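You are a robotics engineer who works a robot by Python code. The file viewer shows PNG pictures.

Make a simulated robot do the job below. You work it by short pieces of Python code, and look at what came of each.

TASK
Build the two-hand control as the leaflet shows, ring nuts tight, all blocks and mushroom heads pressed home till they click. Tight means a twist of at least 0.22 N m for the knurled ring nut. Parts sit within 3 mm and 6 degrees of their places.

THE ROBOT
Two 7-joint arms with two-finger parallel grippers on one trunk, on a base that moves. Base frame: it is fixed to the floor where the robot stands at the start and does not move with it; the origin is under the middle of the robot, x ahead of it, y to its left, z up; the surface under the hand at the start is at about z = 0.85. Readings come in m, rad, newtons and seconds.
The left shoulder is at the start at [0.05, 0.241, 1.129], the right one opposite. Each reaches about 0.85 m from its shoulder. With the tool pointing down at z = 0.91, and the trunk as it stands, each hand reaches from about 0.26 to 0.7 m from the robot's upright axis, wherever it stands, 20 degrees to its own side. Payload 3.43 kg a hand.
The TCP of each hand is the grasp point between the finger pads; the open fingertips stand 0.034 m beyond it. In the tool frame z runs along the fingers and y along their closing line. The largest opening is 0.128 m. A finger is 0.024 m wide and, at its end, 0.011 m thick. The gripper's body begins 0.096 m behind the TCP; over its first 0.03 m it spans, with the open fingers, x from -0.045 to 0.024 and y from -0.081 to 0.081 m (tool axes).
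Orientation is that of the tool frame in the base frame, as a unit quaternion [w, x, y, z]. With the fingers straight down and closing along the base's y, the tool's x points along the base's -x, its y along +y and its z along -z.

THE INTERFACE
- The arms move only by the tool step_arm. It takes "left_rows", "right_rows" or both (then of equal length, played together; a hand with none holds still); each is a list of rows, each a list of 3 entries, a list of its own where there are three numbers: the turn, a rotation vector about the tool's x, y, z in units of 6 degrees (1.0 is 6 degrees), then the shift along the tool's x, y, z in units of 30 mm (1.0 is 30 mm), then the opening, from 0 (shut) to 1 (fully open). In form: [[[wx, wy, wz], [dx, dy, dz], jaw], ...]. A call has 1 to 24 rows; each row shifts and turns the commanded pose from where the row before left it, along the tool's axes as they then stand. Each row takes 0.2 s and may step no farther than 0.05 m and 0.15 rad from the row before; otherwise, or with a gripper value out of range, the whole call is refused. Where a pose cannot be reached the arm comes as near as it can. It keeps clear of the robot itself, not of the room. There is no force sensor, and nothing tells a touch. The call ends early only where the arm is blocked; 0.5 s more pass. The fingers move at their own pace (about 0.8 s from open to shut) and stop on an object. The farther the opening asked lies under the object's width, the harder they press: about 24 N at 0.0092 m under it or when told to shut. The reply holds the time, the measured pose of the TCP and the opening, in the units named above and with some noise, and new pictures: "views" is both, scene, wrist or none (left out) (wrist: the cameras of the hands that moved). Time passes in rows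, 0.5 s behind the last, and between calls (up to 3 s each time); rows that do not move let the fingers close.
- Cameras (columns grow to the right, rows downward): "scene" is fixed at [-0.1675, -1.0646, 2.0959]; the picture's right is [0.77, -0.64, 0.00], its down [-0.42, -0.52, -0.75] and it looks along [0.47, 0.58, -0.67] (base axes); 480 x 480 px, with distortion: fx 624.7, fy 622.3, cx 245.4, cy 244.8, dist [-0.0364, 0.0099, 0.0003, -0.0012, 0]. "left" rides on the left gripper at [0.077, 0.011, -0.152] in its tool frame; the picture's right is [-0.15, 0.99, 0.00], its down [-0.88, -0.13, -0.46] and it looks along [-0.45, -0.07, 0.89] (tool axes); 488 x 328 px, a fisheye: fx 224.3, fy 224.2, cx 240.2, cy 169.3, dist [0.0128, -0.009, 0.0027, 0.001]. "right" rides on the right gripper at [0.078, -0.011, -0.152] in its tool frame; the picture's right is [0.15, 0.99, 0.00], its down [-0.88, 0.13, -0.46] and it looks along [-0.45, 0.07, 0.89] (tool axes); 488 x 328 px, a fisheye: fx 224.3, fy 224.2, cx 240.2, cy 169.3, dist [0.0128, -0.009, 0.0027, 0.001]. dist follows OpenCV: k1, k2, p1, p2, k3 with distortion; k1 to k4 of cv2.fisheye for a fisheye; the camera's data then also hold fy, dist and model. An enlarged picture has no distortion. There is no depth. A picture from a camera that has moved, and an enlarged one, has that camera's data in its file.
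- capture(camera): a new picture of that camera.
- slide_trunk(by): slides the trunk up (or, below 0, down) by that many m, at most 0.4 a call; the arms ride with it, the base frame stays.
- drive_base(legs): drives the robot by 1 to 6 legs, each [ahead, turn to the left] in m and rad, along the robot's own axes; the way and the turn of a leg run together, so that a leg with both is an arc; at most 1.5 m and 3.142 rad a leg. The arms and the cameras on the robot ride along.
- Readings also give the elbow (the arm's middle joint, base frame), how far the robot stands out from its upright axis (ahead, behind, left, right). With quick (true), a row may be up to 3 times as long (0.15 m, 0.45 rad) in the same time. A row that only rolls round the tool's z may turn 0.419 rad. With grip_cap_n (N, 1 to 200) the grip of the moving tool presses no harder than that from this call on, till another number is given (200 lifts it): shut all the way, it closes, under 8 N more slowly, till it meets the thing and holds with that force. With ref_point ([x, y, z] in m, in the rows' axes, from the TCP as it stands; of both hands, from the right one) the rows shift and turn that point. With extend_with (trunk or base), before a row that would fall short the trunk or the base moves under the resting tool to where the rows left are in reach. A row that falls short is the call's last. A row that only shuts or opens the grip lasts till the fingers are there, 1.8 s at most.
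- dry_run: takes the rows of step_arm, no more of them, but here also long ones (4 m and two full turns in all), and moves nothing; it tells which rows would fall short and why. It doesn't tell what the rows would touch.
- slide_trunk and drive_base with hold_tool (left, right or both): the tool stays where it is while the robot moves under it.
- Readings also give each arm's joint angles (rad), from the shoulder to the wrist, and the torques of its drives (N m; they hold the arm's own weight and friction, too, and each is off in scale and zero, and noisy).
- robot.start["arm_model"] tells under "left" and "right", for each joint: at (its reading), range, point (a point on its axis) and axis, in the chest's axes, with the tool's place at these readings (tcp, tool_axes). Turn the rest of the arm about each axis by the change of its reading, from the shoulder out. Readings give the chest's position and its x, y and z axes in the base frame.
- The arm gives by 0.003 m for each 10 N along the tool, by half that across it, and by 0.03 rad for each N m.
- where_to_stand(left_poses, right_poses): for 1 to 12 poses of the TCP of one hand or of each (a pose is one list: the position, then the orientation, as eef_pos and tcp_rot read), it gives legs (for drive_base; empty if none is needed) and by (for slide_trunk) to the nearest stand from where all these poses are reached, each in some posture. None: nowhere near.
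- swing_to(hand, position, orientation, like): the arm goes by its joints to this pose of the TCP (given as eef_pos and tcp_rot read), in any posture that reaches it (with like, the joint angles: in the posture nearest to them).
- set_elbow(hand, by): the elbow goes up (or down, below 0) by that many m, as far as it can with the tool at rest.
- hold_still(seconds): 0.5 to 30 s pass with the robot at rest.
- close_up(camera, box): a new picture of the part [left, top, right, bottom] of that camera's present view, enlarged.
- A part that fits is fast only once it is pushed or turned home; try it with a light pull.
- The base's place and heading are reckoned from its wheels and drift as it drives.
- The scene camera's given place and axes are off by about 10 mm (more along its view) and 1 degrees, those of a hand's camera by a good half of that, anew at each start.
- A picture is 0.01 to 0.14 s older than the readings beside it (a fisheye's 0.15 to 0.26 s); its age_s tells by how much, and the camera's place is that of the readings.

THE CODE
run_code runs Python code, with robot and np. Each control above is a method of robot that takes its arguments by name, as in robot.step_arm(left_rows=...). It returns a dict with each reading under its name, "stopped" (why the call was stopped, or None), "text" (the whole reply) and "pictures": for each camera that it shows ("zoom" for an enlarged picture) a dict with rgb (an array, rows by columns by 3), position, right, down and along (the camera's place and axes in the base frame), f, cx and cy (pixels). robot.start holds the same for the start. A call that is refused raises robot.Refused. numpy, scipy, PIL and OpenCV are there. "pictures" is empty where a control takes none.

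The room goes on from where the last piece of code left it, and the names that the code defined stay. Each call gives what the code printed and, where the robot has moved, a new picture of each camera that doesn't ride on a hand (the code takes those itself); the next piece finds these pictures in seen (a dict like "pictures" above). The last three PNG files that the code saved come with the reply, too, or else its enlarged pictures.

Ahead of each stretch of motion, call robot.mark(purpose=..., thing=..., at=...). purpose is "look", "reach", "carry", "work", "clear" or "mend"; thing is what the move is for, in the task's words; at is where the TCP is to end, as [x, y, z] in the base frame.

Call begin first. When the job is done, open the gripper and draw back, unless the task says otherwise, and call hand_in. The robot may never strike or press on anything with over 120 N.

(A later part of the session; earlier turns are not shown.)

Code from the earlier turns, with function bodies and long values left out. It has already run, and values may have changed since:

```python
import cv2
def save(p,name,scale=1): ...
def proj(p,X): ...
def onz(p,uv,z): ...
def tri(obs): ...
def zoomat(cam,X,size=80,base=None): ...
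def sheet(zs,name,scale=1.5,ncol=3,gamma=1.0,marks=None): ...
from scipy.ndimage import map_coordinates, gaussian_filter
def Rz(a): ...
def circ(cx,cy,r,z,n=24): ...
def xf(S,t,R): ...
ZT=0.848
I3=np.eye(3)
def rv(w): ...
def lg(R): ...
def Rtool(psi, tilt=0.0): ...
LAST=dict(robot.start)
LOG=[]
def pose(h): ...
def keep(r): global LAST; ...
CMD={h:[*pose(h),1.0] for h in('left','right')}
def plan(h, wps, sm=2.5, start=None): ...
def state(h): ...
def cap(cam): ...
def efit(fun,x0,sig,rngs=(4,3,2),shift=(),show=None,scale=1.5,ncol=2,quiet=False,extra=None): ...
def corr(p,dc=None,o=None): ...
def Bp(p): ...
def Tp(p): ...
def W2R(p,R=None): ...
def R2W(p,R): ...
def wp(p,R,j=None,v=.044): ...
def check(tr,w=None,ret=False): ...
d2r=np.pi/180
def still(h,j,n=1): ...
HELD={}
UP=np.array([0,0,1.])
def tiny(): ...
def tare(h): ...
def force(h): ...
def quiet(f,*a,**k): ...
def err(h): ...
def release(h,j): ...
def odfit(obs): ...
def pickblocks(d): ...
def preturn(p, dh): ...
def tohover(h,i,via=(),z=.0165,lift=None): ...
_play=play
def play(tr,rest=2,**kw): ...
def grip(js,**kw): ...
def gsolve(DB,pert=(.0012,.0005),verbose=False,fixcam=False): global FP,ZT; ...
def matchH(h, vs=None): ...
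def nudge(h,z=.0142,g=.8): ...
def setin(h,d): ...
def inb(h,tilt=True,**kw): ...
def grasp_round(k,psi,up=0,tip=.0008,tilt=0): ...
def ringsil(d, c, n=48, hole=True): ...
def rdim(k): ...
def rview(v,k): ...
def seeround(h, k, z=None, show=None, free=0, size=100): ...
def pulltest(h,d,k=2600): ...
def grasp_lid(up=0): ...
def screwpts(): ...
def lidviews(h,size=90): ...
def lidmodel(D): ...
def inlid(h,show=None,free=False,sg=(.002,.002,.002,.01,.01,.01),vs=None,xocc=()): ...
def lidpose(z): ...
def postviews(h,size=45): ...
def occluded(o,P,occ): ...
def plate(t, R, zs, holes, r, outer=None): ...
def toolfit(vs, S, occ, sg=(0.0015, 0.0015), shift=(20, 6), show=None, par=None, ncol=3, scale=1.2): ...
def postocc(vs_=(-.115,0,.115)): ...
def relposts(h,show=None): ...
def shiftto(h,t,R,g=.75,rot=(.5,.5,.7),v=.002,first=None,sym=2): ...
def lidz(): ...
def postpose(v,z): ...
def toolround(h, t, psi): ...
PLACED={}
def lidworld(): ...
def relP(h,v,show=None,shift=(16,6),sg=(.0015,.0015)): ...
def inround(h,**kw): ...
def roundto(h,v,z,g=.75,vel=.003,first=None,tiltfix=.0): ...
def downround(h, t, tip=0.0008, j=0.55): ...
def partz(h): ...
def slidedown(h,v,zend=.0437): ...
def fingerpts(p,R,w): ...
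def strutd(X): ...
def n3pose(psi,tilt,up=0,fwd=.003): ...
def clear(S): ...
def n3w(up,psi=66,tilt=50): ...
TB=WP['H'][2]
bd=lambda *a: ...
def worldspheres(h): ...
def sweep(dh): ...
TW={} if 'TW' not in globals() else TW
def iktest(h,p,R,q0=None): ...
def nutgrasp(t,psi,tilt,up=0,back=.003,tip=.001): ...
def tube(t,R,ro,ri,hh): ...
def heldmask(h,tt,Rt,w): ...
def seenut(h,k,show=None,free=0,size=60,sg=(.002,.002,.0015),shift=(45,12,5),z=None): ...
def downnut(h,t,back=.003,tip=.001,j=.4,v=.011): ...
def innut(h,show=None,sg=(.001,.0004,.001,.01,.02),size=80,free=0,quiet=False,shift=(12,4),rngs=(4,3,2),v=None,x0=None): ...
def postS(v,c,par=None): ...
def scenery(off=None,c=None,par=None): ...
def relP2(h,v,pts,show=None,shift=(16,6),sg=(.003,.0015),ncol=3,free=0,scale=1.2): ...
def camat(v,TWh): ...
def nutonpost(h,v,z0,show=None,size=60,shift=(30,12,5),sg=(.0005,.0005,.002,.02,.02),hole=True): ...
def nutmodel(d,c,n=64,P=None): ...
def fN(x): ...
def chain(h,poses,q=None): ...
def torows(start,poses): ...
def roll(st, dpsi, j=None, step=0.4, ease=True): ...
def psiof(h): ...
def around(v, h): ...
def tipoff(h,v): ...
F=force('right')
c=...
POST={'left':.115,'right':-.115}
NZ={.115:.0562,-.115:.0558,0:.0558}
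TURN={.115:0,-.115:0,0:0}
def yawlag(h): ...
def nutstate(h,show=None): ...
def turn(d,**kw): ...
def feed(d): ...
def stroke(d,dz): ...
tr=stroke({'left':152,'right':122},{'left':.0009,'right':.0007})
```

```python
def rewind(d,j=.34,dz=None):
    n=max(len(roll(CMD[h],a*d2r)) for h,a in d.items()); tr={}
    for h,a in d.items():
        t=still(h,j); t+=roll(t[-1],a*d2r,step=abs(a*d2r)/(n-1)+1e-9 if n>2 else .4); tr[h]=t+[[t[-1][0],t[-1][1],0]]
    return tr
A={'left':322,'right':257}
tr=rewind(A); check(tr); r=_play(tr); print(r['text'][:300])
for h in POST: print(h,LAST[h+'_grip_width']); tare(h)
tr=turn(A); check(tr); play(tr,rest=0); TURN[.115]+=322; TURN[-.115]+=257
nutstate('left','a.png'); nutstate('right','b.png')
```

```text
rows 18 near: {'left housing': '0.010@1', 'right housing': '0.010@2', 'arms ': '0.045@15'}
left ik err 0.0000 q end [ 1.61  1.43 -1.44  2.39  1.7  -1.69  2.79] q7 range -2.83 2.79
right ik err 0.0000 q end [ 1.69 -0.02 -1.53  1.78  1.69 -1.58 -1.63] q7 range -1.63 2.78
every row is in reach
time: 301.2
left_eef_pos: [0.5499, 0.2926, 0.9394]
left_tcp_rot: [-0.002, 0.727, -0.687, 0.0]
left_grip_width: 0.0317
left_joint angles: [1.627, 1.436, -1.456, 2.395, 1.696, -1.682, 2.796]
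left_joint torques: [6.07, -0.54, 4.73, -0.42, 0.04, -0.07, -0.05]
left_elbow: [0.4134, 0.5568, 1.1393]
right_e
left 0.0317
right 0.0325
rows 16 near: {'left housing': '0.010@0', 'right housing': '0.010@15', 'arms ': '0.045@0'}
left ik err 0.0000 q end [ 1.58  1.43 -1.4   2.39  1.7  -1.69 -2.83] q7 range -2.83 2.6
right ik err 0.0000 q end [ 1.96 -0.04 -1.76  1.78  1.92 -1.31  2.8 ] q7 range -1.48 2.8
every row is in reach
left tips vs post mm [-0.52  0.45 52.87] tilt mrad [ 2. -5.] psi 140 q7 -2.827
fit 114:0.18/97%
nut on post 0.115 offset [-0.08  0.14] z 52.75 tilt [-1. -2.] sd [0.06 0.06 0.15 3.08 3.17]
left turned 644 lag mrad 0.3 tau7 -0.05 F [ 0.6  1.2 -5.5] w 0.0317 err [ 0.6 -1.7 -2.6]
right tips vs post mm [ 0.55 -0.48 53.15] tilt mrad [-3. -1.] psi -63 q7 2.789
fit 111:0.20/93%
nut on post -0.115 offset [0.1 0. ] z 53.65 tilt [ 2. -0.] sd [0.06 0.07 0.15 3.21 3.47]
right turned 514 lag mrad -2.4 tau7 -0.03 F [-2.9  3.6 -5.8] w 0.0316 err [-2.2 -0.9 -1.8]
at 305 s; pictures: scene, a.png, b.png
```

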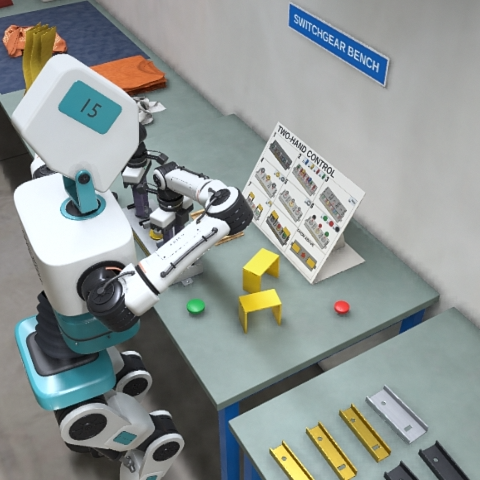

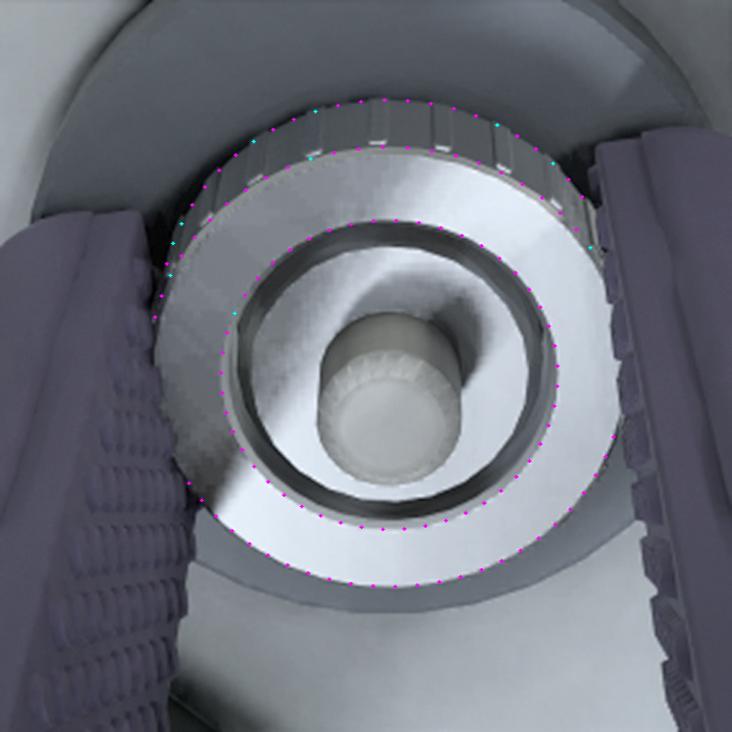

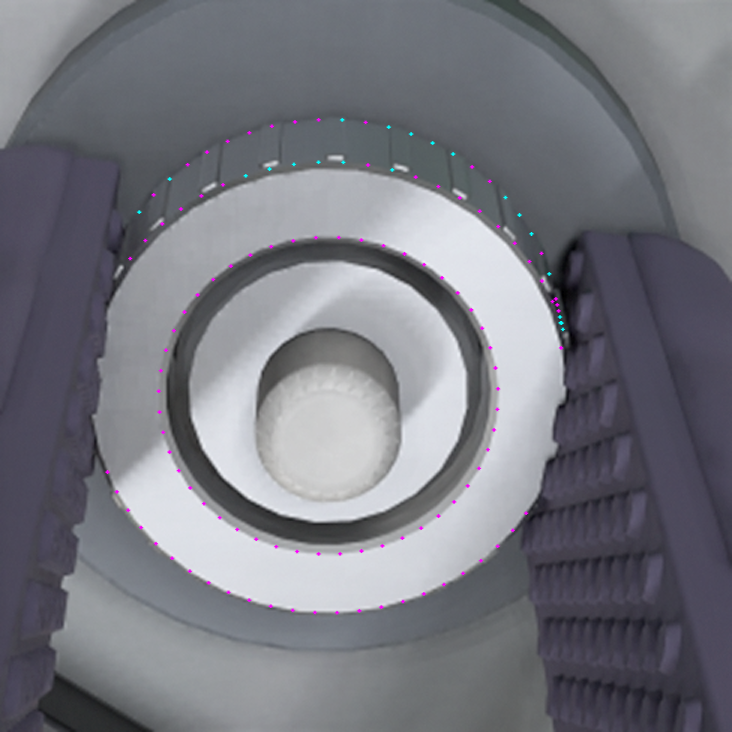

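```python
_play(rewind(A))
for h in POST: print(h,LAST[h+'_grip_width'],yawlag(h)*1e3,LAST[h+'_joint torques'][6]); tare(h)
play(stroke(A,{'left':.0011,'right':.0009}),rest=0); TURN[.115]+=322; TURN[-.115]+=257
nutstate('left','a.png'); nutstate('right','b.png')
```

```text
left 0.0318 1.6708580902341423 -0.08
right 0.0322 -2.21064817434867 0.06
left tips vs post mm [-0.59  0.42 53.86] tilt mrad [1. 1.] psi 140 q7 -2.834
fit 118:0.16/94%
nut on post 0.115 offset [ 0.06 -0.11] z 52.18 tilt [1. 1.] sd [0.06 0.06 0.15 3.16 3.17]
left turned 966 lag mrad 1.4 tau7 -0.1 F [1.3 2.3 0.4] w 0.0318 err [ 0.1 -1.1 -0.8]
right tips vs post mm [ 0.22  0.   53.21] tilt mrad [1. 2.] psi -63 q7 2.793
fit 108:0.17/97%
nut on post -0.115 offset [ 0.07 -0.1 ] z 52.19 tilt [2. 2.] sd [0.06 0.07 0.16 3.23 3.41]
right turned 771 lag mrad -4.2 tau7 0.08 F [-2.1  1.1 -0.2] w 0.0321 err [-2.8 -1.9 -1. ]
at 314 s; pictures: scene, a.png, b.png
```

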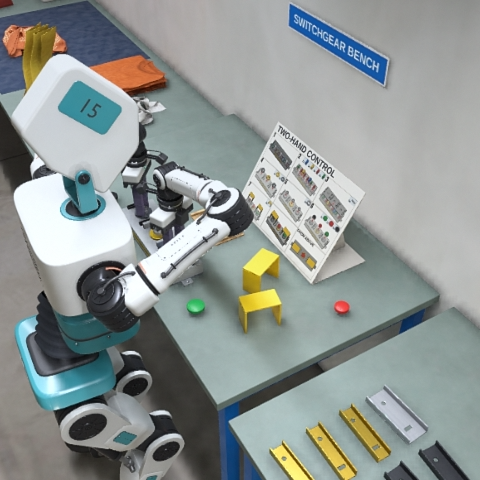

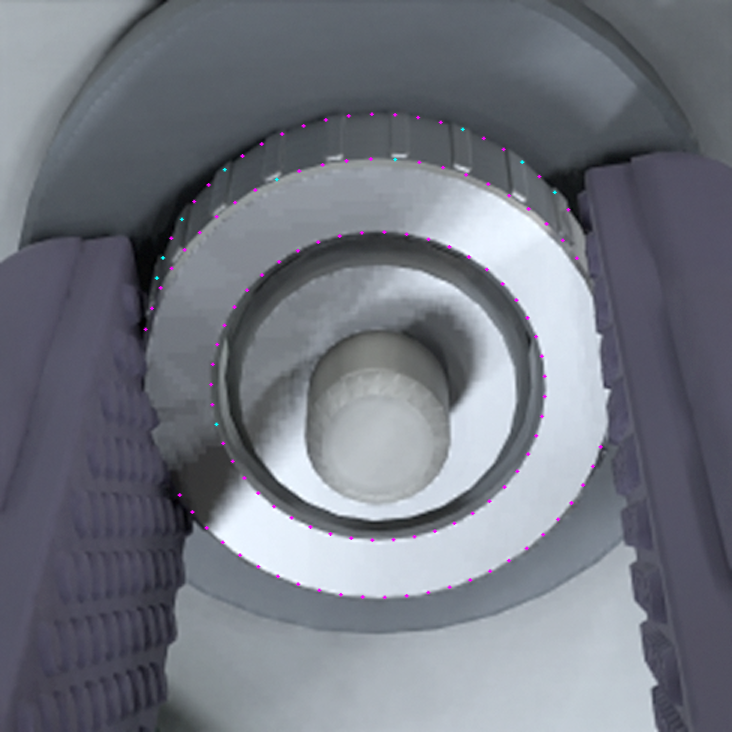

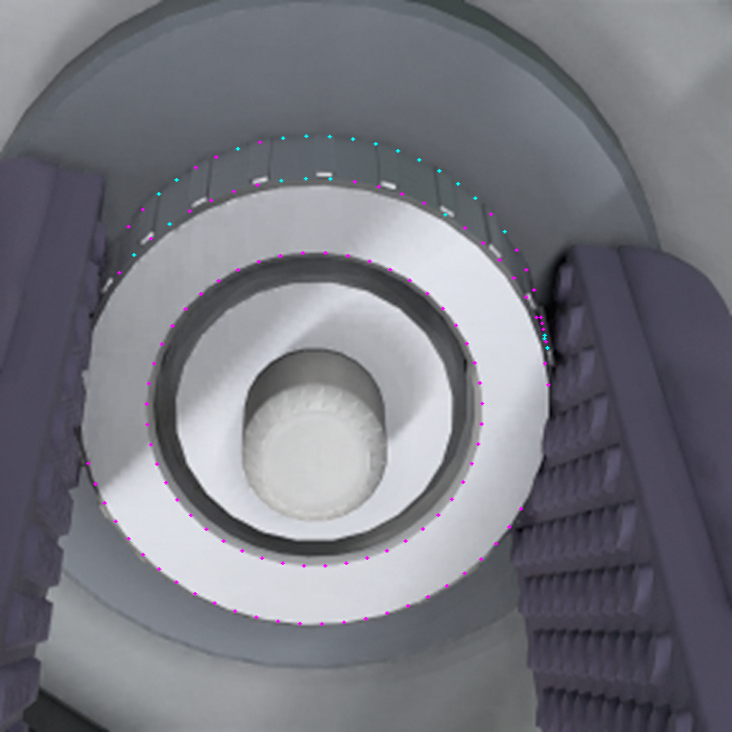

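```python
_play(rewind(A),grip_cap_n=15)
for h in POST: print(h,LAST[h+'_grip_width'],yawlag(h)*1e3,LAST[h+'_joint torques'][6]); tare(h)
def tau7(h,n=8):
    a=[];b=[]
    for i in range(n):
        r=robot.capture(camera=h)
        if h+'_joint torques' in r: a.append(r[h+'_joint torques'][6])
    return (np.mean(a),np.std(a)) if a else None
print(tau7('left'),tau7('right'))
play(stroke({'left':205,'right':257},{'left':.0009,'right':.0009}),rest=0); TURN[.115]+=205; TURN[-.115]+=257
nutstate('left','a.png'); nutstate('right','b.png'); print(tau7('left'),tau7('right'))
```

```text
left 0.0322 2.8319708221944486 -0.04
right 0.0331 -3.9982126638361466 -0.06
None None
left tips vs post mm [ 0.36  1.05 52.81] tilt mrad [-8.  0.] psi -103 q7 -0.789
fit 114:0.19/95%
nut on post 0.115 offset [ 0.02 -0.06] z 51.14 tilt [ 0. -2.] sd [0.05 0.08 0.16 3.1  3.37]
left turned 1171 lag mrad 1.6 tau7 -0.35 F [0.4 0.5 0.8] w 0.033 err [ 1.5  1.8 -0.7]
right tips vs post mm [ 0.29  0.13 52.39] tilt mrad [-8. -2.] psi -63 q7 2.803
fit 111:0.21/99%
nut on post -0.115 offset [0.09 0.04] z 51.51 tilt [ 3. -1.] sd [0.06 0.07 0.16 3.17 3.53]
right turned 1028 lag mrad -4.7 tau7 0.04 F [-1.9 -0.  -2.2] w 0.0325 err [-3.   0.6 -0.1]
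None None
at 323 s; pictures: scene, a.png, b.png
```

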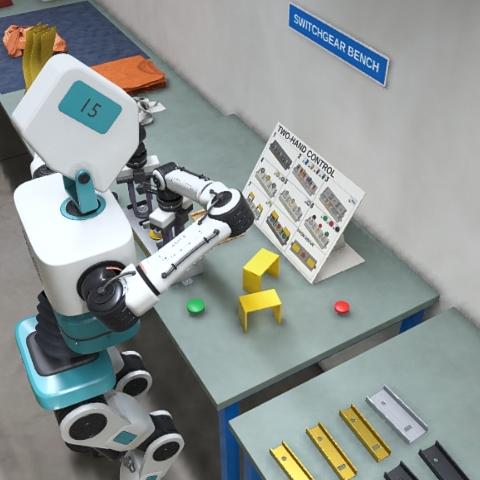

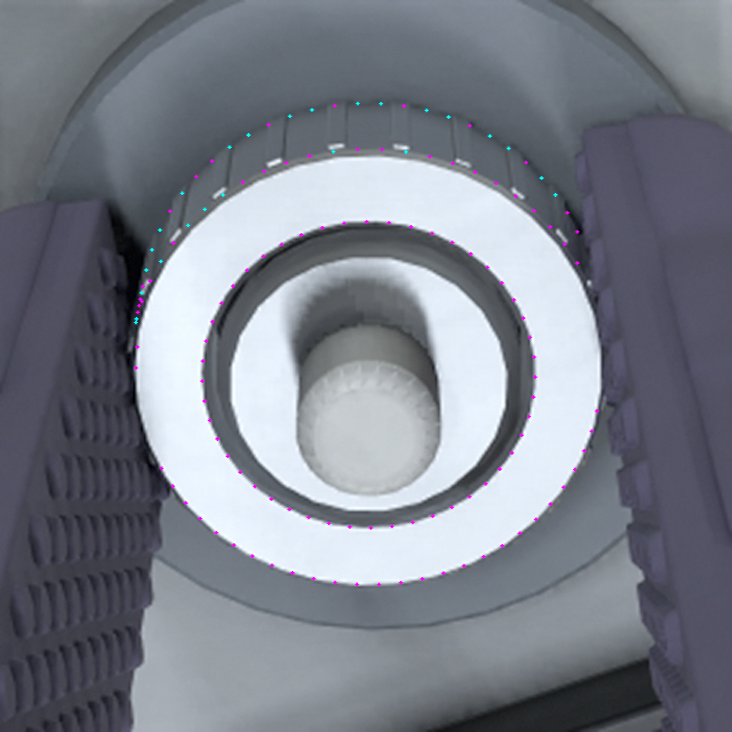

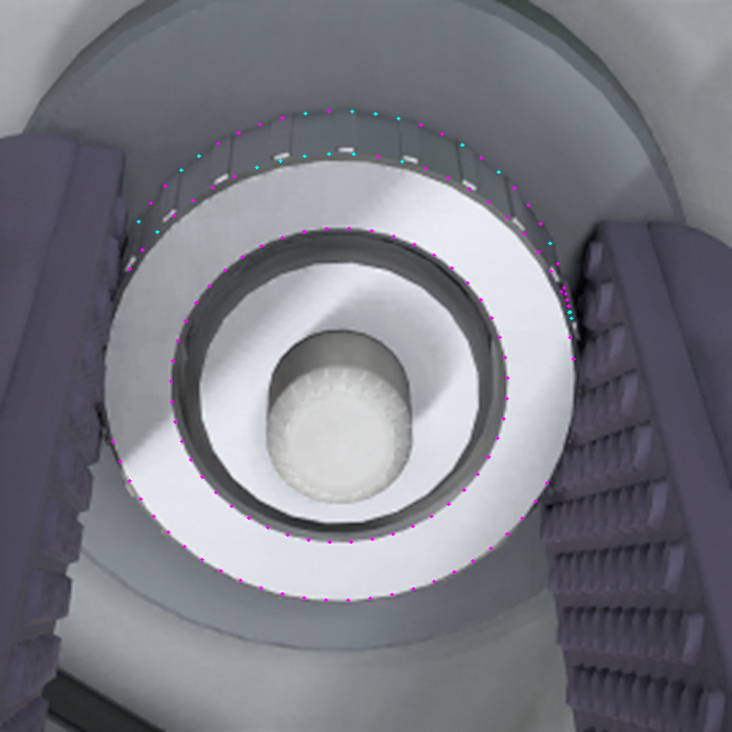

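```python
tr=rewind({'right':215}); tr['left']=still('left',0,len(tr['right'])); check(tr)
_play(tr,grip_cap_n=200)
for h in POST: print(h,LAST[h+'_grip_width'],yawlag(h)*1e3,LAST[h+'_joint torques'][6])
tare('right')
tR=stroke({'right':150},{'right':.0005})['right']; tL=roll(CMD['left'],-20*d2r,step=.06)
play({'left':tL,'right':tR},rest=0); TURN[.115]+=20; TURN[-.115]+=150
nutstate('left','a.png'); nutstate('right','b.png')
```

```text
rows 13 near: {'left housing': '0.008@0', 'right housing': '0.009@1'}
right ik err 0.0000 q end [ 1.7  -0.01 -1.55  1.78  1.7  -1.56 -0.89] q7 range -0.89 2.8
left ik err 0.0000 q end [ 1.57  1.43 -1.41  2.39  1.69 -1.68 -0.79] q7 range -0.79 -0.79
every row is in reach
left 0.0328 -1.684594940622321 -0.13
right 0.0323 -0.44934015729459437 -0.04
left tips vs post mm [ 0.04  0.   53.02] tilt mrad [-1.  3.] psi -123 q7 -1.145
fit 113:0.20/92%
nut on post 0.115 offset [-0.04 -0.  ] z 51.14 tilt [ 0. -0.] sd [0.06 0.07 0.16 3.25 3.28]
left turned 1191 lag mrad -2.1 tau7 -0.03 F [ 0.  -1.6 -0.7] w 0.0321 err [ 1.8  0.7 -1. ]
right tips vs post mm [ 1.09  0.32 51.95] tilt mrad [-5. -4.] psi 2 q7 1.693
fit 100:0.27/89%
nut on post -0.115 offset [0.15 0.05] z 50.98 tilt [-1.  1.] sd [0.08 0.04 0.18 3.71 3.3 ]
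right turned 1178 lag mrad -0.6 tau7 0.05 F [-0.3  2.8 -0.8] w 0.0325 err [ 0.1 -0.7 -1.1]
at 330 s; pictures: scene, a.png, b.png
```

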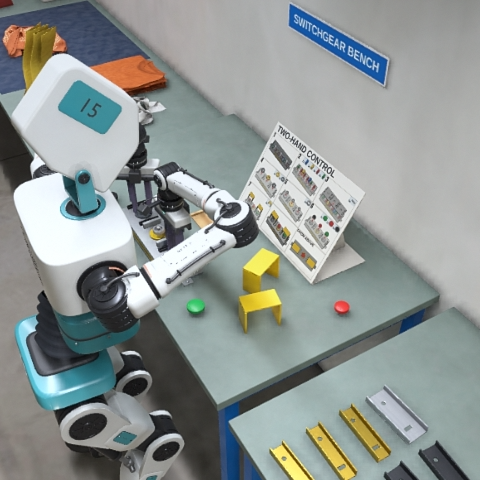

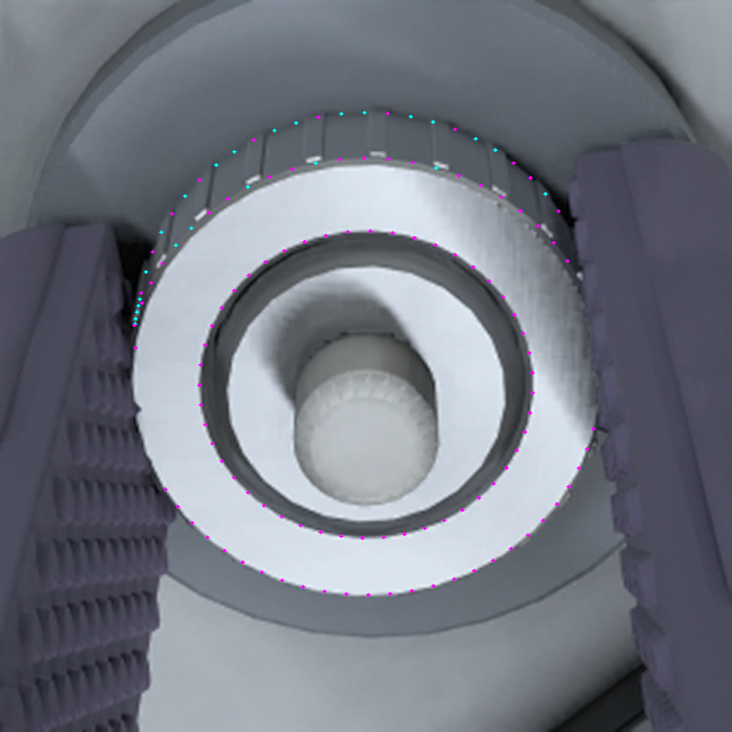

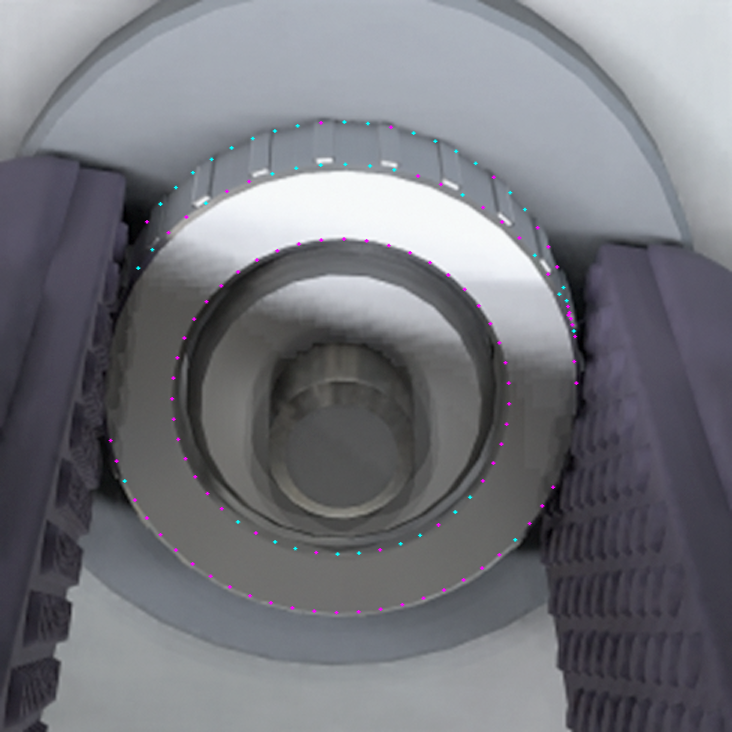

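```python
def ribphase(h,v=None,show=None):
    v=POST[h] if v is None else v; t0=Bp([0,v,NZ[v]]); z=zoomat(h,t0+UP*.005,50); c=camat(z,TW[h]); cl=c['position']-t0; a0=np.arctan2(cl[1],cl[0]); g=gaussian_filter(z['rgb'].astype(float).mean(2),.7)
    A=a0+np.radians(np.arange(-45,45,.25)); rows=[]
    for zz in np.linspace(.0085,.0105,9):
        uv=proj(c,t0+np.c_[.0172*np.cos(A),.0172*np.sin(A),np.full(len(A),zz)]); rows.append(map_coordinates(g,[uv[:,1],uv[:,0]],order=1))
    M=np.array(rows); M-=gaussian_filter(M,(0,40),mode='nearest'); F=(M*np.exp(24j*(A-TB))).sum(1); i=np.argmax(abs(F)); ph=(np.degrees(np.angle(F[i]))/24)%15
    print(h,'rib phase %.2f deg'%ph,'amp %.1f row %d'%(abs(F[i])/len(A),i)); return ph
P0={h:ribphase(h) for h in POST}
tr={h:[[CMD[h][0],CMD[h][1]@rv([0,0,6*d2r]),0]] for h in POST}
_play(tr); print({h:(LAST[h+'_joint torques'][6],LAST[h+'_grip_width']) for h in POST})
for i in range(2): keep(robot.hold_still(seconds=.5)); print({h:(LAST[h+'_joint torques'][6],LAST[h+'_grip_width']) for h in POST})
TURN[.115]+=6; TURN[-.115]+=6
nutstate('left','a.png'); nutstate('right','b.png'); P1={h:ribphase(h) for h in POST}
```

```text
left rib phase 0.45 deg amp 19.0 row 8
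right rib phase 14.36 deg amp 12.5 row 8
{'left': (-0.39, 0.0317), 'right': (0.1, 0.0317)}
{'left': (-0.37, 0.0317), 'right': (-0.02, 0.0317)}
{'left': (-0.18, 0.0317), 'right': (0.0, 0.0317)}
left tips vs post mm [-0.57 -0.81 52.98] tilt mrad [-1.  3.] psi -129 q7 -1.237
fit 109:0.16/96%
nut on post 0.115 offset [-0.01 -0.04] z 51.25 tilt [-0.  0.] sd [0.07 0.07 0.17 3.46 3.25]
left turned 1197 lag mrad 5.5 tau7 -0.18 F [-0.9 -2.3  2.5] w 0.0317 err [-0.1 -0.9 -0.6]
right tips vs post mm [ 1.14  0.17 51.85] tilt mrad [-10.  -4.] psi -4 q7 1.805
fit 78:0.54/82%
nut on post -0.115 offset [0.42 0.07] z 51.19 tilt [-1. 10.] sd [0.09 0.04 0.21 4.17 3.35]
right turned 1184 lag mrad -4.2 tau7 0.0 F [ 0.5  4.7 -1.1] w 0.0317 err [-0.7 -0.2 -0.3]
left rib phase 14.99 deg amp 17.3 row 8
right rib phase 13.98 deg amp 16.0 row 8
at 331 s; pictures: scene, a.png, b.png
```

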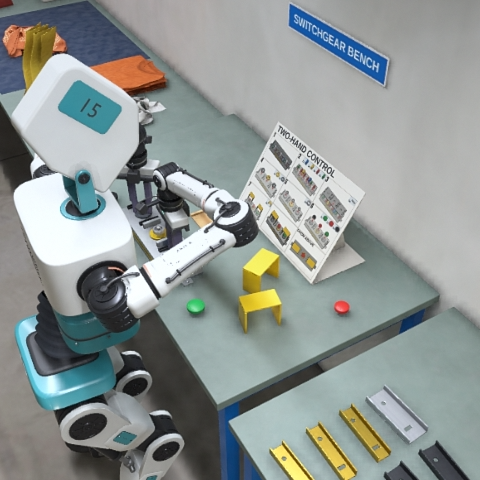

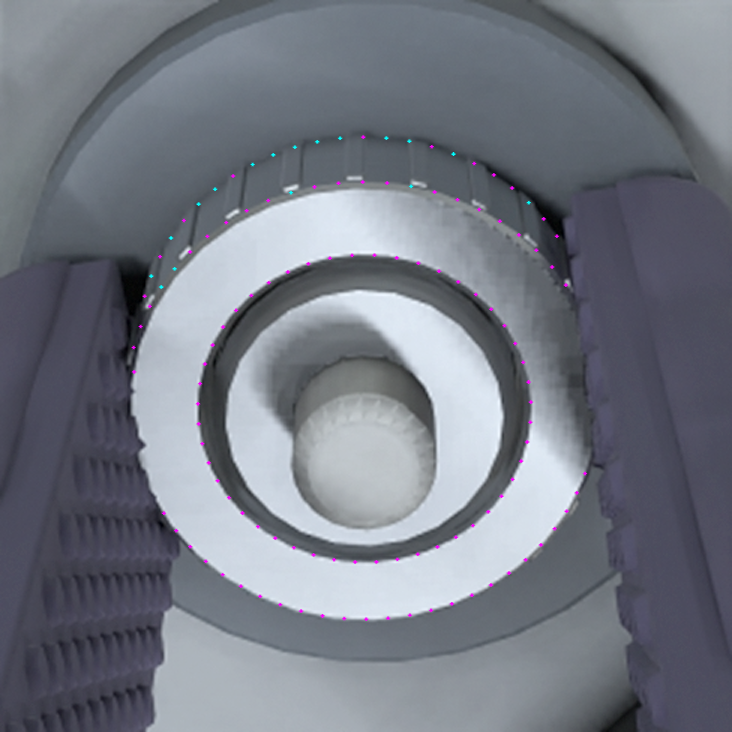

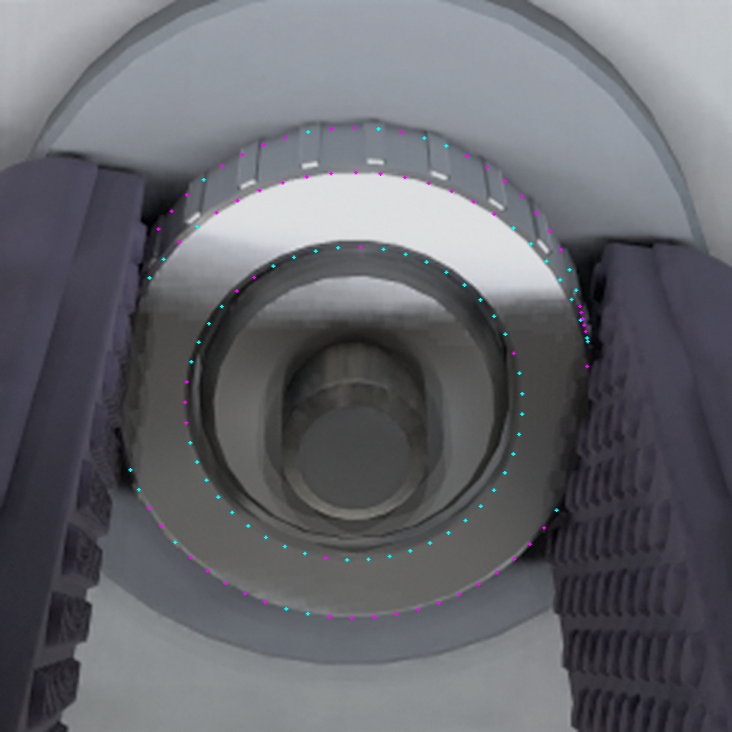

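```python
tr={h:[[CMD[h][0],CMD[h][1]@rv([0,0,7*d2r]),0]] for h in POST}
_play(tr); print({h:(LAST[h+'_joint torques'][6],LAST[h+'_grip_width']) for h in POST})
TURN[.115]+=7; TURN[-.115]+=7
for h in POST: quiet(relP2,h,POST[h],around(POST[h],h),sg=(.002,.0015))
NZ[.115]=NZ[-.115]=.051
P1={h:ribphase(h) for h in POST}; tiny()
z7={h:np.array([l[h+'_joint torques'][6] for l in LOG if h+'_joint torques' in l][:-12]) for h in POST}; print({h:(np.median(a),a.std()) for h,a in z7.items()})
```

```text
{'left': (-0.56, 0.0317), 'right': (0.44, 0.0317)}
left rib phase 10.76 deg amp 17.1 row 8
right rib phase 13.09 deg amp 14.1 row 8
{'left': (np.float64(-0.06), np.float64(0.02104051273008655)), 'right': (np.float64(0.005), np.float64(0.037602173330781884))}
at 332 s; pictures: scene, t.png
```

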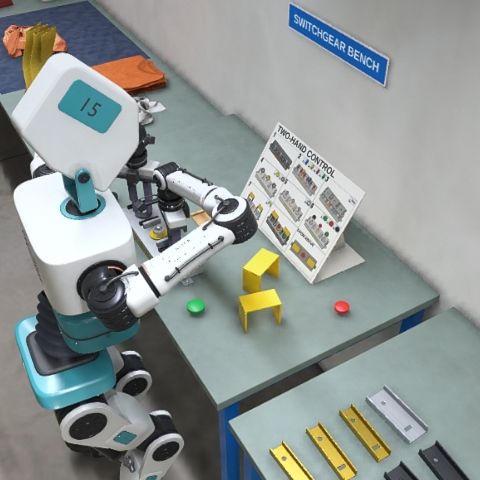

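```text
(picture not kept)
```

```python
HP={'green':[-.035,-.284],'black':[-.05,.276],'red':[.30,-.49]}
b=cap('scene'); zs=[zoomat('scene',Bp([*HP[k],.015]),36,b) for k in('green','red')]
zs+=[zoomat('right',Bp([*HP['green'],.015]),80),zoomat('left',Bp([*HP['black'],.015]),80)]
zs+=[cap('left'),cap('right')]
sheet(zs,'a.png',1.2,3); ZH=zs
```

```text
at 332 s; pictures: a.png
```

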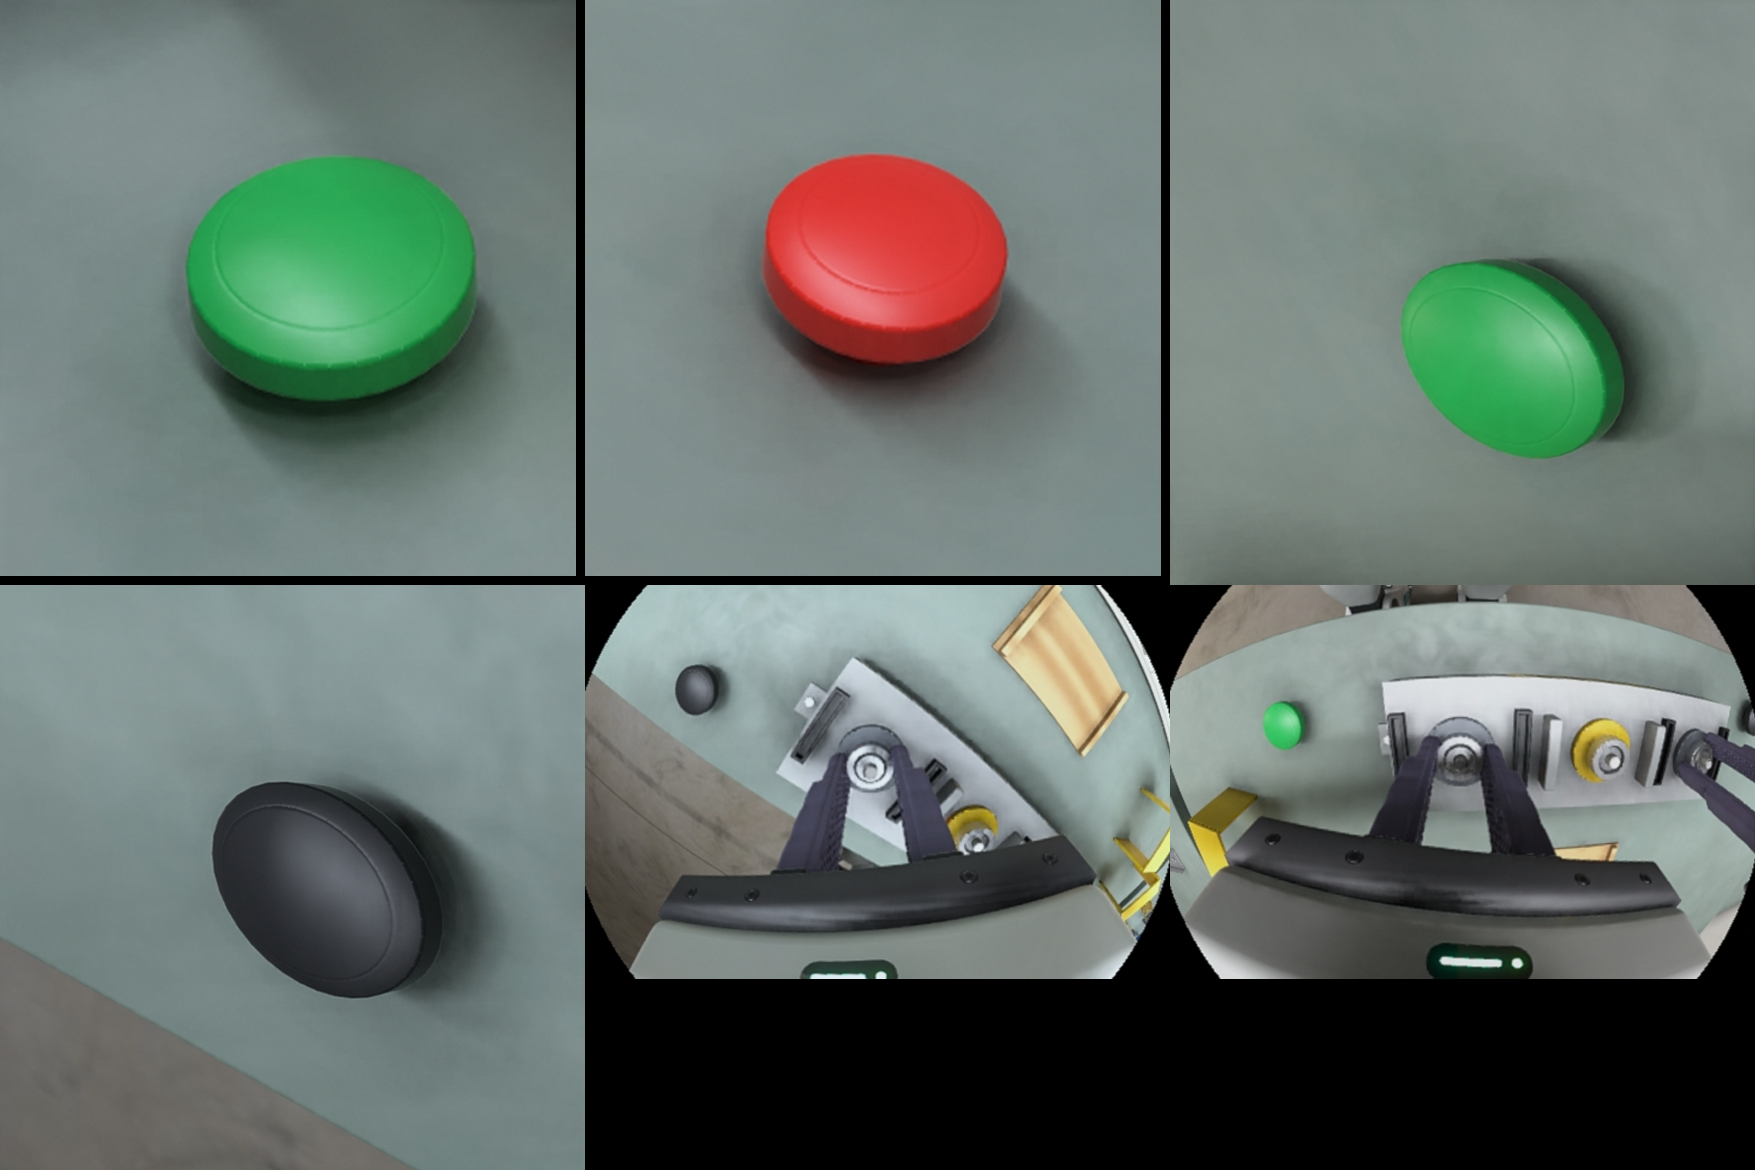

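```python
def headmodel(P,c,n=56,groove=True):
    rc,z1,z2,rg,zg=P[:5]; C=circ(0,0,rc,z1+.0002,n); near=((c[:2]-C[:,:2])*C[:,:2]).sum(1)>0
    S=[circ(0,0,rc-.0002,z2,n),C[near]]
    if groove: S.append(circ(0,0,rg,zg,n*2//3))
    return np.vstack(S)
HD0={'green':np.array([.023,.009,.016,.018,.019]),'red':np.array([.020,.009,.018,.015,.021])}; HD0['black']=HD0['green']
def cen(z,k):
    im=z['rgb'].astype(float); m={'green':im[...,1]-im[...,0]>50,'red':im[...,0]-im[...,1]>60,'black':im.mean(2)<95}[k]
    n,lab,st,ce=cv2.connectedComponentsWithStats(m.astype(np.uint8)); i=1+st[1:,4].argmax(); return ce[i]
cs=[corr(ZH[0]),corr(ZH[1]),camat(ZH[2],TW['right']),camat(ZH[3],TW['left'])]
X=tri([(cs[0],cen(ZH[0],'green')),(cs[2],cen(ZH[2],'green'))]); print(X); X=X[0] if isinstance(X,tuple) else X; print(Tp(X))
zc=Tp(X)[2]; Xg=X.copy(); Xr=onz(cs[1],cen(ZH[1],'red'),ZT+zc+.001); Xb=onz(cs[3],cen(ZH[3],'black'),ZT+zc); Xr=np.ravel(Xr); Xb=np.ravel(Xb); print(Tp(Xr),Tp(Xb))
P0=HD0['green']+np.array([0,1,1,0,1])*(zc-.014)
def fH(x):
    P=P0+x[:5]; tg=np.r_[Xg[:2]+x[5:7],ZT]; tb=np.r_[Xb[:2]+x[7:9],ZT]
    return [(ZH[i],cs[i],xf(headmodel(P,cs[i]['position']-t),t,I3),[]) for i,t in((0,tg),(2,tg),(3,tb))]
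x=efit(fH,np.zeros(9),[.002]*9,shift=(14,6),rngs=(8,6,4,3,2),show='a.png',ncol=3,scale=1.2); print((P0+x[:5])*1e3,efit.sd*1e3,Tp(np.r_[Xg[:2]+x[5:7],ZT]),Tp(np.r_[Xb[:2]+x[7:9],ZT]))
```

```text
(array([ 0.46  , -0.1   ,  0.8667]), array([0.0006, 0.0006]))
[-0.0279 -0.2871  0.0157]
[ 0.3046 -0.4869  0.0167] [-0.0427  0.2791  0.0157]
fit 81:0.49/82% 100:0.30/88% 38:0.28/92%
[23.9247 10.6775 19.0287 19.2567 23.8457] [0.0394 0.1014 0.0697 0.0637 0.0927 0.0443 0.0384 0.0856 0.1142] [-0.0274 -0.2865  0.    ] [-0.0437  0.2796  0.    ]
at 332 s; pictures: a.png
```

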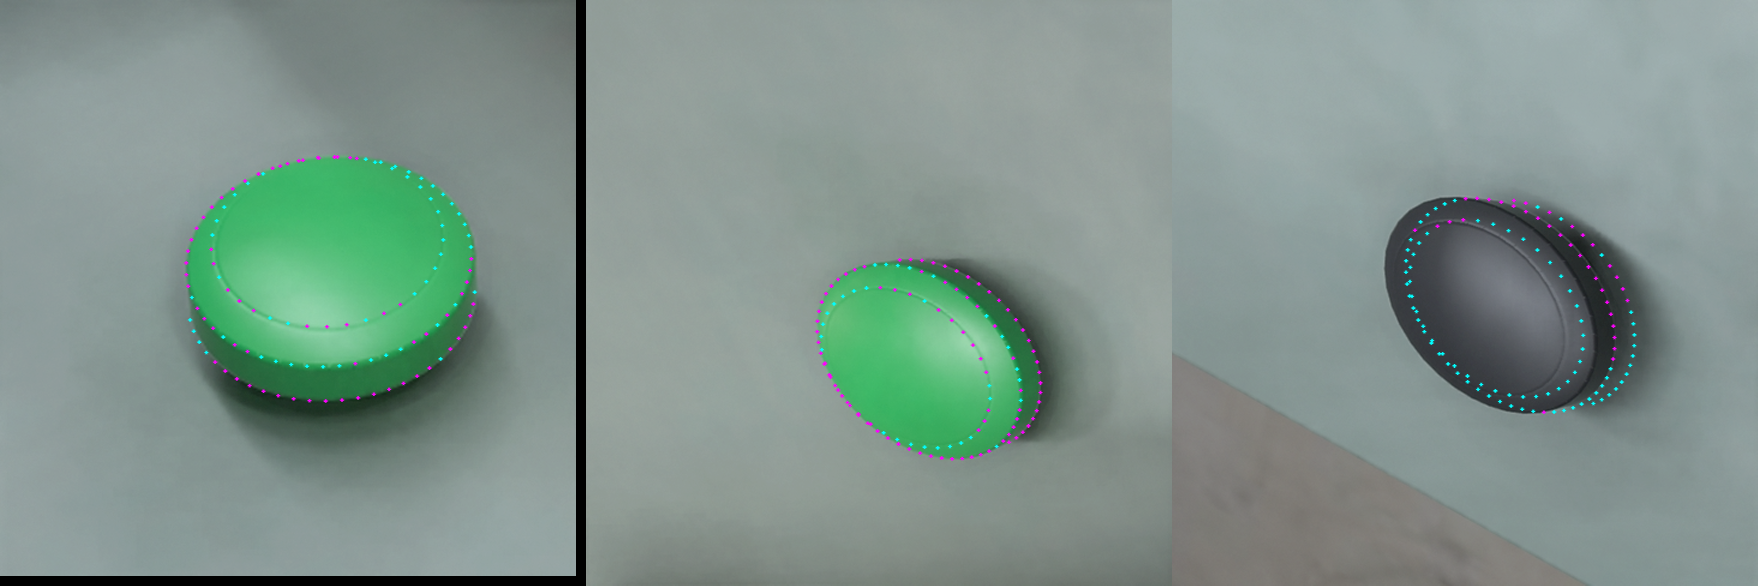

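```python
HDIM={'green':np.array([.024,.0105,.0188,.0188,.0235])}; HDIM['black']=HDIM['green']; HDIM['red']=np.array([.020,.0105,.021,.0155,.025])
HEADS={'green':Bp([-.0274,-.2865,0]),'black':Bp([-.0437,.2796,0]),'red':Bp([.3046,-.4869,0])}
PLACED[(.115,'nut')]=PLACED[(-.115,'nut')]=.0509
def grasp_head(k,psi,up=0,tip=.008,tilt=0):
    R=Rtool(TB+psi*d2r,tilt*d2r); return HEADS[k]+UP*tip-R[:,2]*(.034+up),R
cL,RcL=R2W(*CMD['left'][:2]); cR,RcR=R2W(*CMD['right'][:2]); print(psiof('left'),psiof('right'),Tp(cL),Tp(cR))
a0=psiof('left'); a1=5.
def RL_(f): return Rtool(TB+(a0+(a1-a0)*f)*d2r)
dL=Tp(cL)-[0,.115,0]; pM=Bp([dL[0],dL[1],.0578+.034])
sL=[CMD['left'][0],CMD['left'][1],.36]; sR=[CMD['right'][0],CMD['right'][1],.36]
trL=plan('left',[wp(cL+UP*.033,RL_(.2),.36),wp(Bp([0,.06,.127]),RL_(.5),.36),wp(pM+UP*.028,RL_(.78),.36),wp(pM,RL_(1),.36)],start=sL,sm=2)
pR,RR=grasp_head('green',10,up=.03)
trR=plan('right',[wp(cR+UP*.04,None,.36,.025),wp(pR+bd(.005,.04,.05),RR,.52,.035),wp(pR,RR,.52,.02)],start=sR)
tr={'left':trL,'right':trR}; print(len(trL),len(trR)); check(tr)
for t in trL[::2]: print(Tp(R2W(t[0],t[1])[0]).round(4),end=' ')
```

```text
-136.0 -10.999999999999995 [-0.0012  0.1154  0.0871] [ 0.0005 -0.1157  0.0871]
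21 12
rows 21 near: {'left housing': '0.010@0', 'right housing': '0.013@0'}
left ik err 0.0000 q end [ 1.68  0.99 -1.51  2.4   1.72 -1.63  1.54] q7 range -1.34 1.54
right ik err 0.0000 q end [ 1.83  0.55 -1.73  2.32  1.72 -1.4   1.52] q7 range 1.52 1.91
every row is in reach
[-0.0012  0.1154  0.0893] [-0.0012  0.1154  0.1045] [-0.0011  0.1117  0.1191] [-0.0007  0.0938  0.1228] [-0.0003  0.0743  0.1252] [-0.0001  0.054   0.1261] [-0.0005  0.0317  0.1236] [-0.001   0.0095  0.1208] [-0.0012  0.0004  0.1118] [-0.0012  0.0004  0.0984] [-0.0012  0.0004  0.0918]
at 332 s; pictures: scene
```

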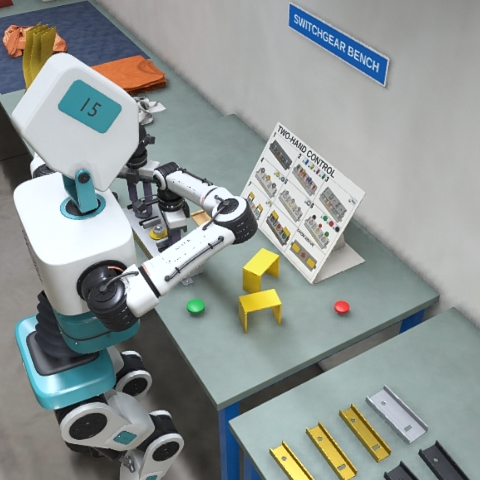

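```python
robot.mark(purpose='clear',thing='ring nut',at=W2R(cL+UP*.033)[0].tolist())
grip({'left':.36,'right':.36})
robot.mark(purpose='reach',thing='ring nut',at=W2R(pM)[0].tolist())
play(tr); POST={'left':0}; tare('left'); tare('right'); nutstate('left','a.png'); state('right')
ZG2=zoomat('right',HEADS['green']+UP*.018,110); save(ZG2,'b.png',1.5)
```

```text
left tips vs post mm [ 0.46  1.16 56.85] tilt mrad [-7. -0.] psi 5 q7 1.534
fit 128:0.24/87%
nut on post 0 offset [ 0.23 -0.  ] z 55.5 tilt [ 1. -2.] sd [0.07 0.04 0.16 3.29 2.96]
left turned 0 lag mrad -0.5 tau7 -0.11 F [0. 0. 0.] w 0.0466 err [-1.8  0.9 -2. ]
right p [ 0.4632 -0.0995  0.9223] err mm [ 1.46 -0.17 -0.66] rot mrad [-2.1  1.1 -2.7] w 0.0665 q [ 1.82  0.55 -1.71  2.3   1.73 -1.43  1.52] tau [10.74  0.41  5.45 -0.47 -0.05 -0.02  0.03]
at 338 s; pictures: scene, a.png, b.png
```

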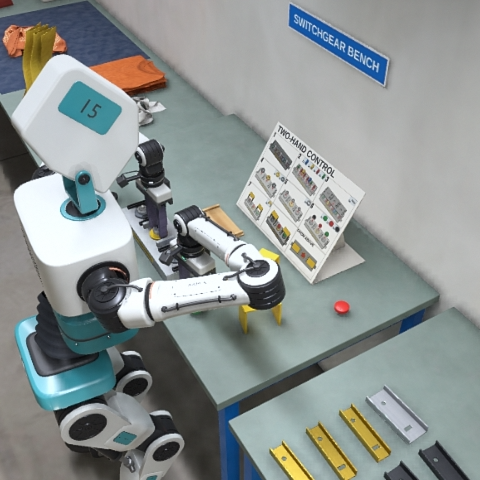

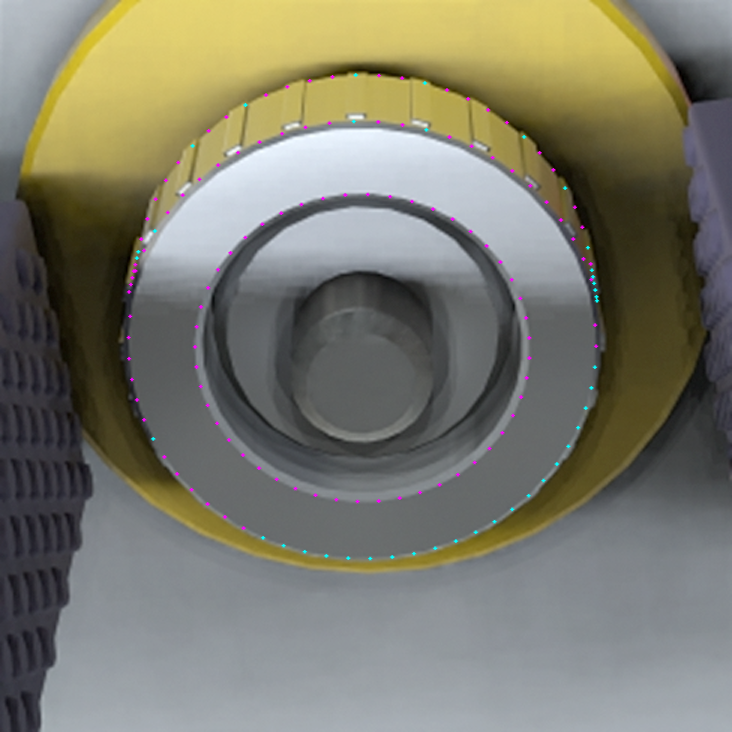

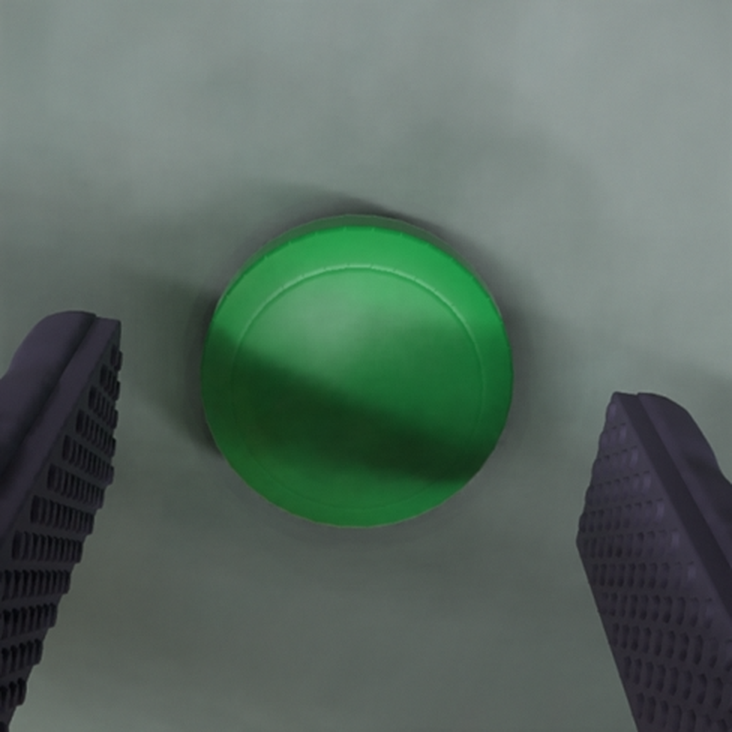

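```python
relP2('right',-.115,[(0,-.115,.06,70),(0,-.16,.045,110),(0,-.05,.05,70)],sg=(.002,.0015))
ZG2=zoomat('right',HEADS['green']+UP*.018,75)
GV=[(ZH[0],cs[0]),(ZH[2],cs[2]),(ZG2,camat(ZG2,TW['right']))]
def headsil(P,c,n=56,groove=True,crease=True):
    # rim of radius rc from z1 to z2; dome through the groove (rg,zg)
    rc,z1,z2,rg,zg=P[:5]; A=np.arange(n)*2*np.pi/n; S=[]; r_=np.linspace(rg*.6,rc,25); zd=z2+(zg-z2)*((1-(r_/rc)**2)/(1-(rg/rc)**2))**DOME[0]
    for a in A:
        r=np.array([np.cos(a),np.sin(a),0]); t=[-r[1],r[0],0]; hc=c[:2]@r[:2]
        if hc>rc:
            S.append(np.r_[r*rc+UP*z1,t])
            if crease: S.append(np.r_[r*rc+UP*z2,t])
        else:
            i=np.argmax((r_-hc)/(c[2]-zd)); S.append(np.r_[r*r_[i]+UP*zd[i],t])
    S=np.array(S)
    if groove:
        G=circ(0,0,rg,zg,n*2//3); S=np.vstack([S,G[(G[:,:2]@c[:2])/rg>-.35*c[2]]])
    return S
DOME=[.85]
def shifted(c,d): q=dict(c); q['position']=c['position']+d; return q
def fH(x):
    P=HDIM['green']+x[:5]; t=HEADS['green']+[x[5],x[6],0]
    return [(v,shifted(c,x[7:10] if i==0 else 0),xf(headsil(P,c['position']-t),t,I3),[]) for i,(v,c) in enumerate(GV)]
x=efit(fH,np.zeros(10),[.001]*5+[.002]*2+[.001]*3,shift=(14,6),rngs=(6,4,3,2),show='a.png',ncol=3,scale=1.2); print((HDIM['green']+x[:5])*1e3,x[5:]*1e3,efit.sd*1e3); xg=x
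```

```text
fit 87:0.44/86% 73:0.33/98% 129:0.17/86%
tool fix [ 3.86 -1.01 -0.92  1.11  2.17 -1.67] sd [1.15 1.57 0.65 0.19 0.2  0.35]
fit 81:0.38/90% 97:0.56/84% 87:0.27/87%
[23.5506 11.8146 20.6704 18.5137 24.3327] [-0.1363  1.3297 -0.2362  1.8123  0.9564] [0.0217 0.1194 0.0826 0.0638 0.1842 0.0348 0.0294 0.3628 0.5509 0.7032]
at 338 s; pictures: a.png
```

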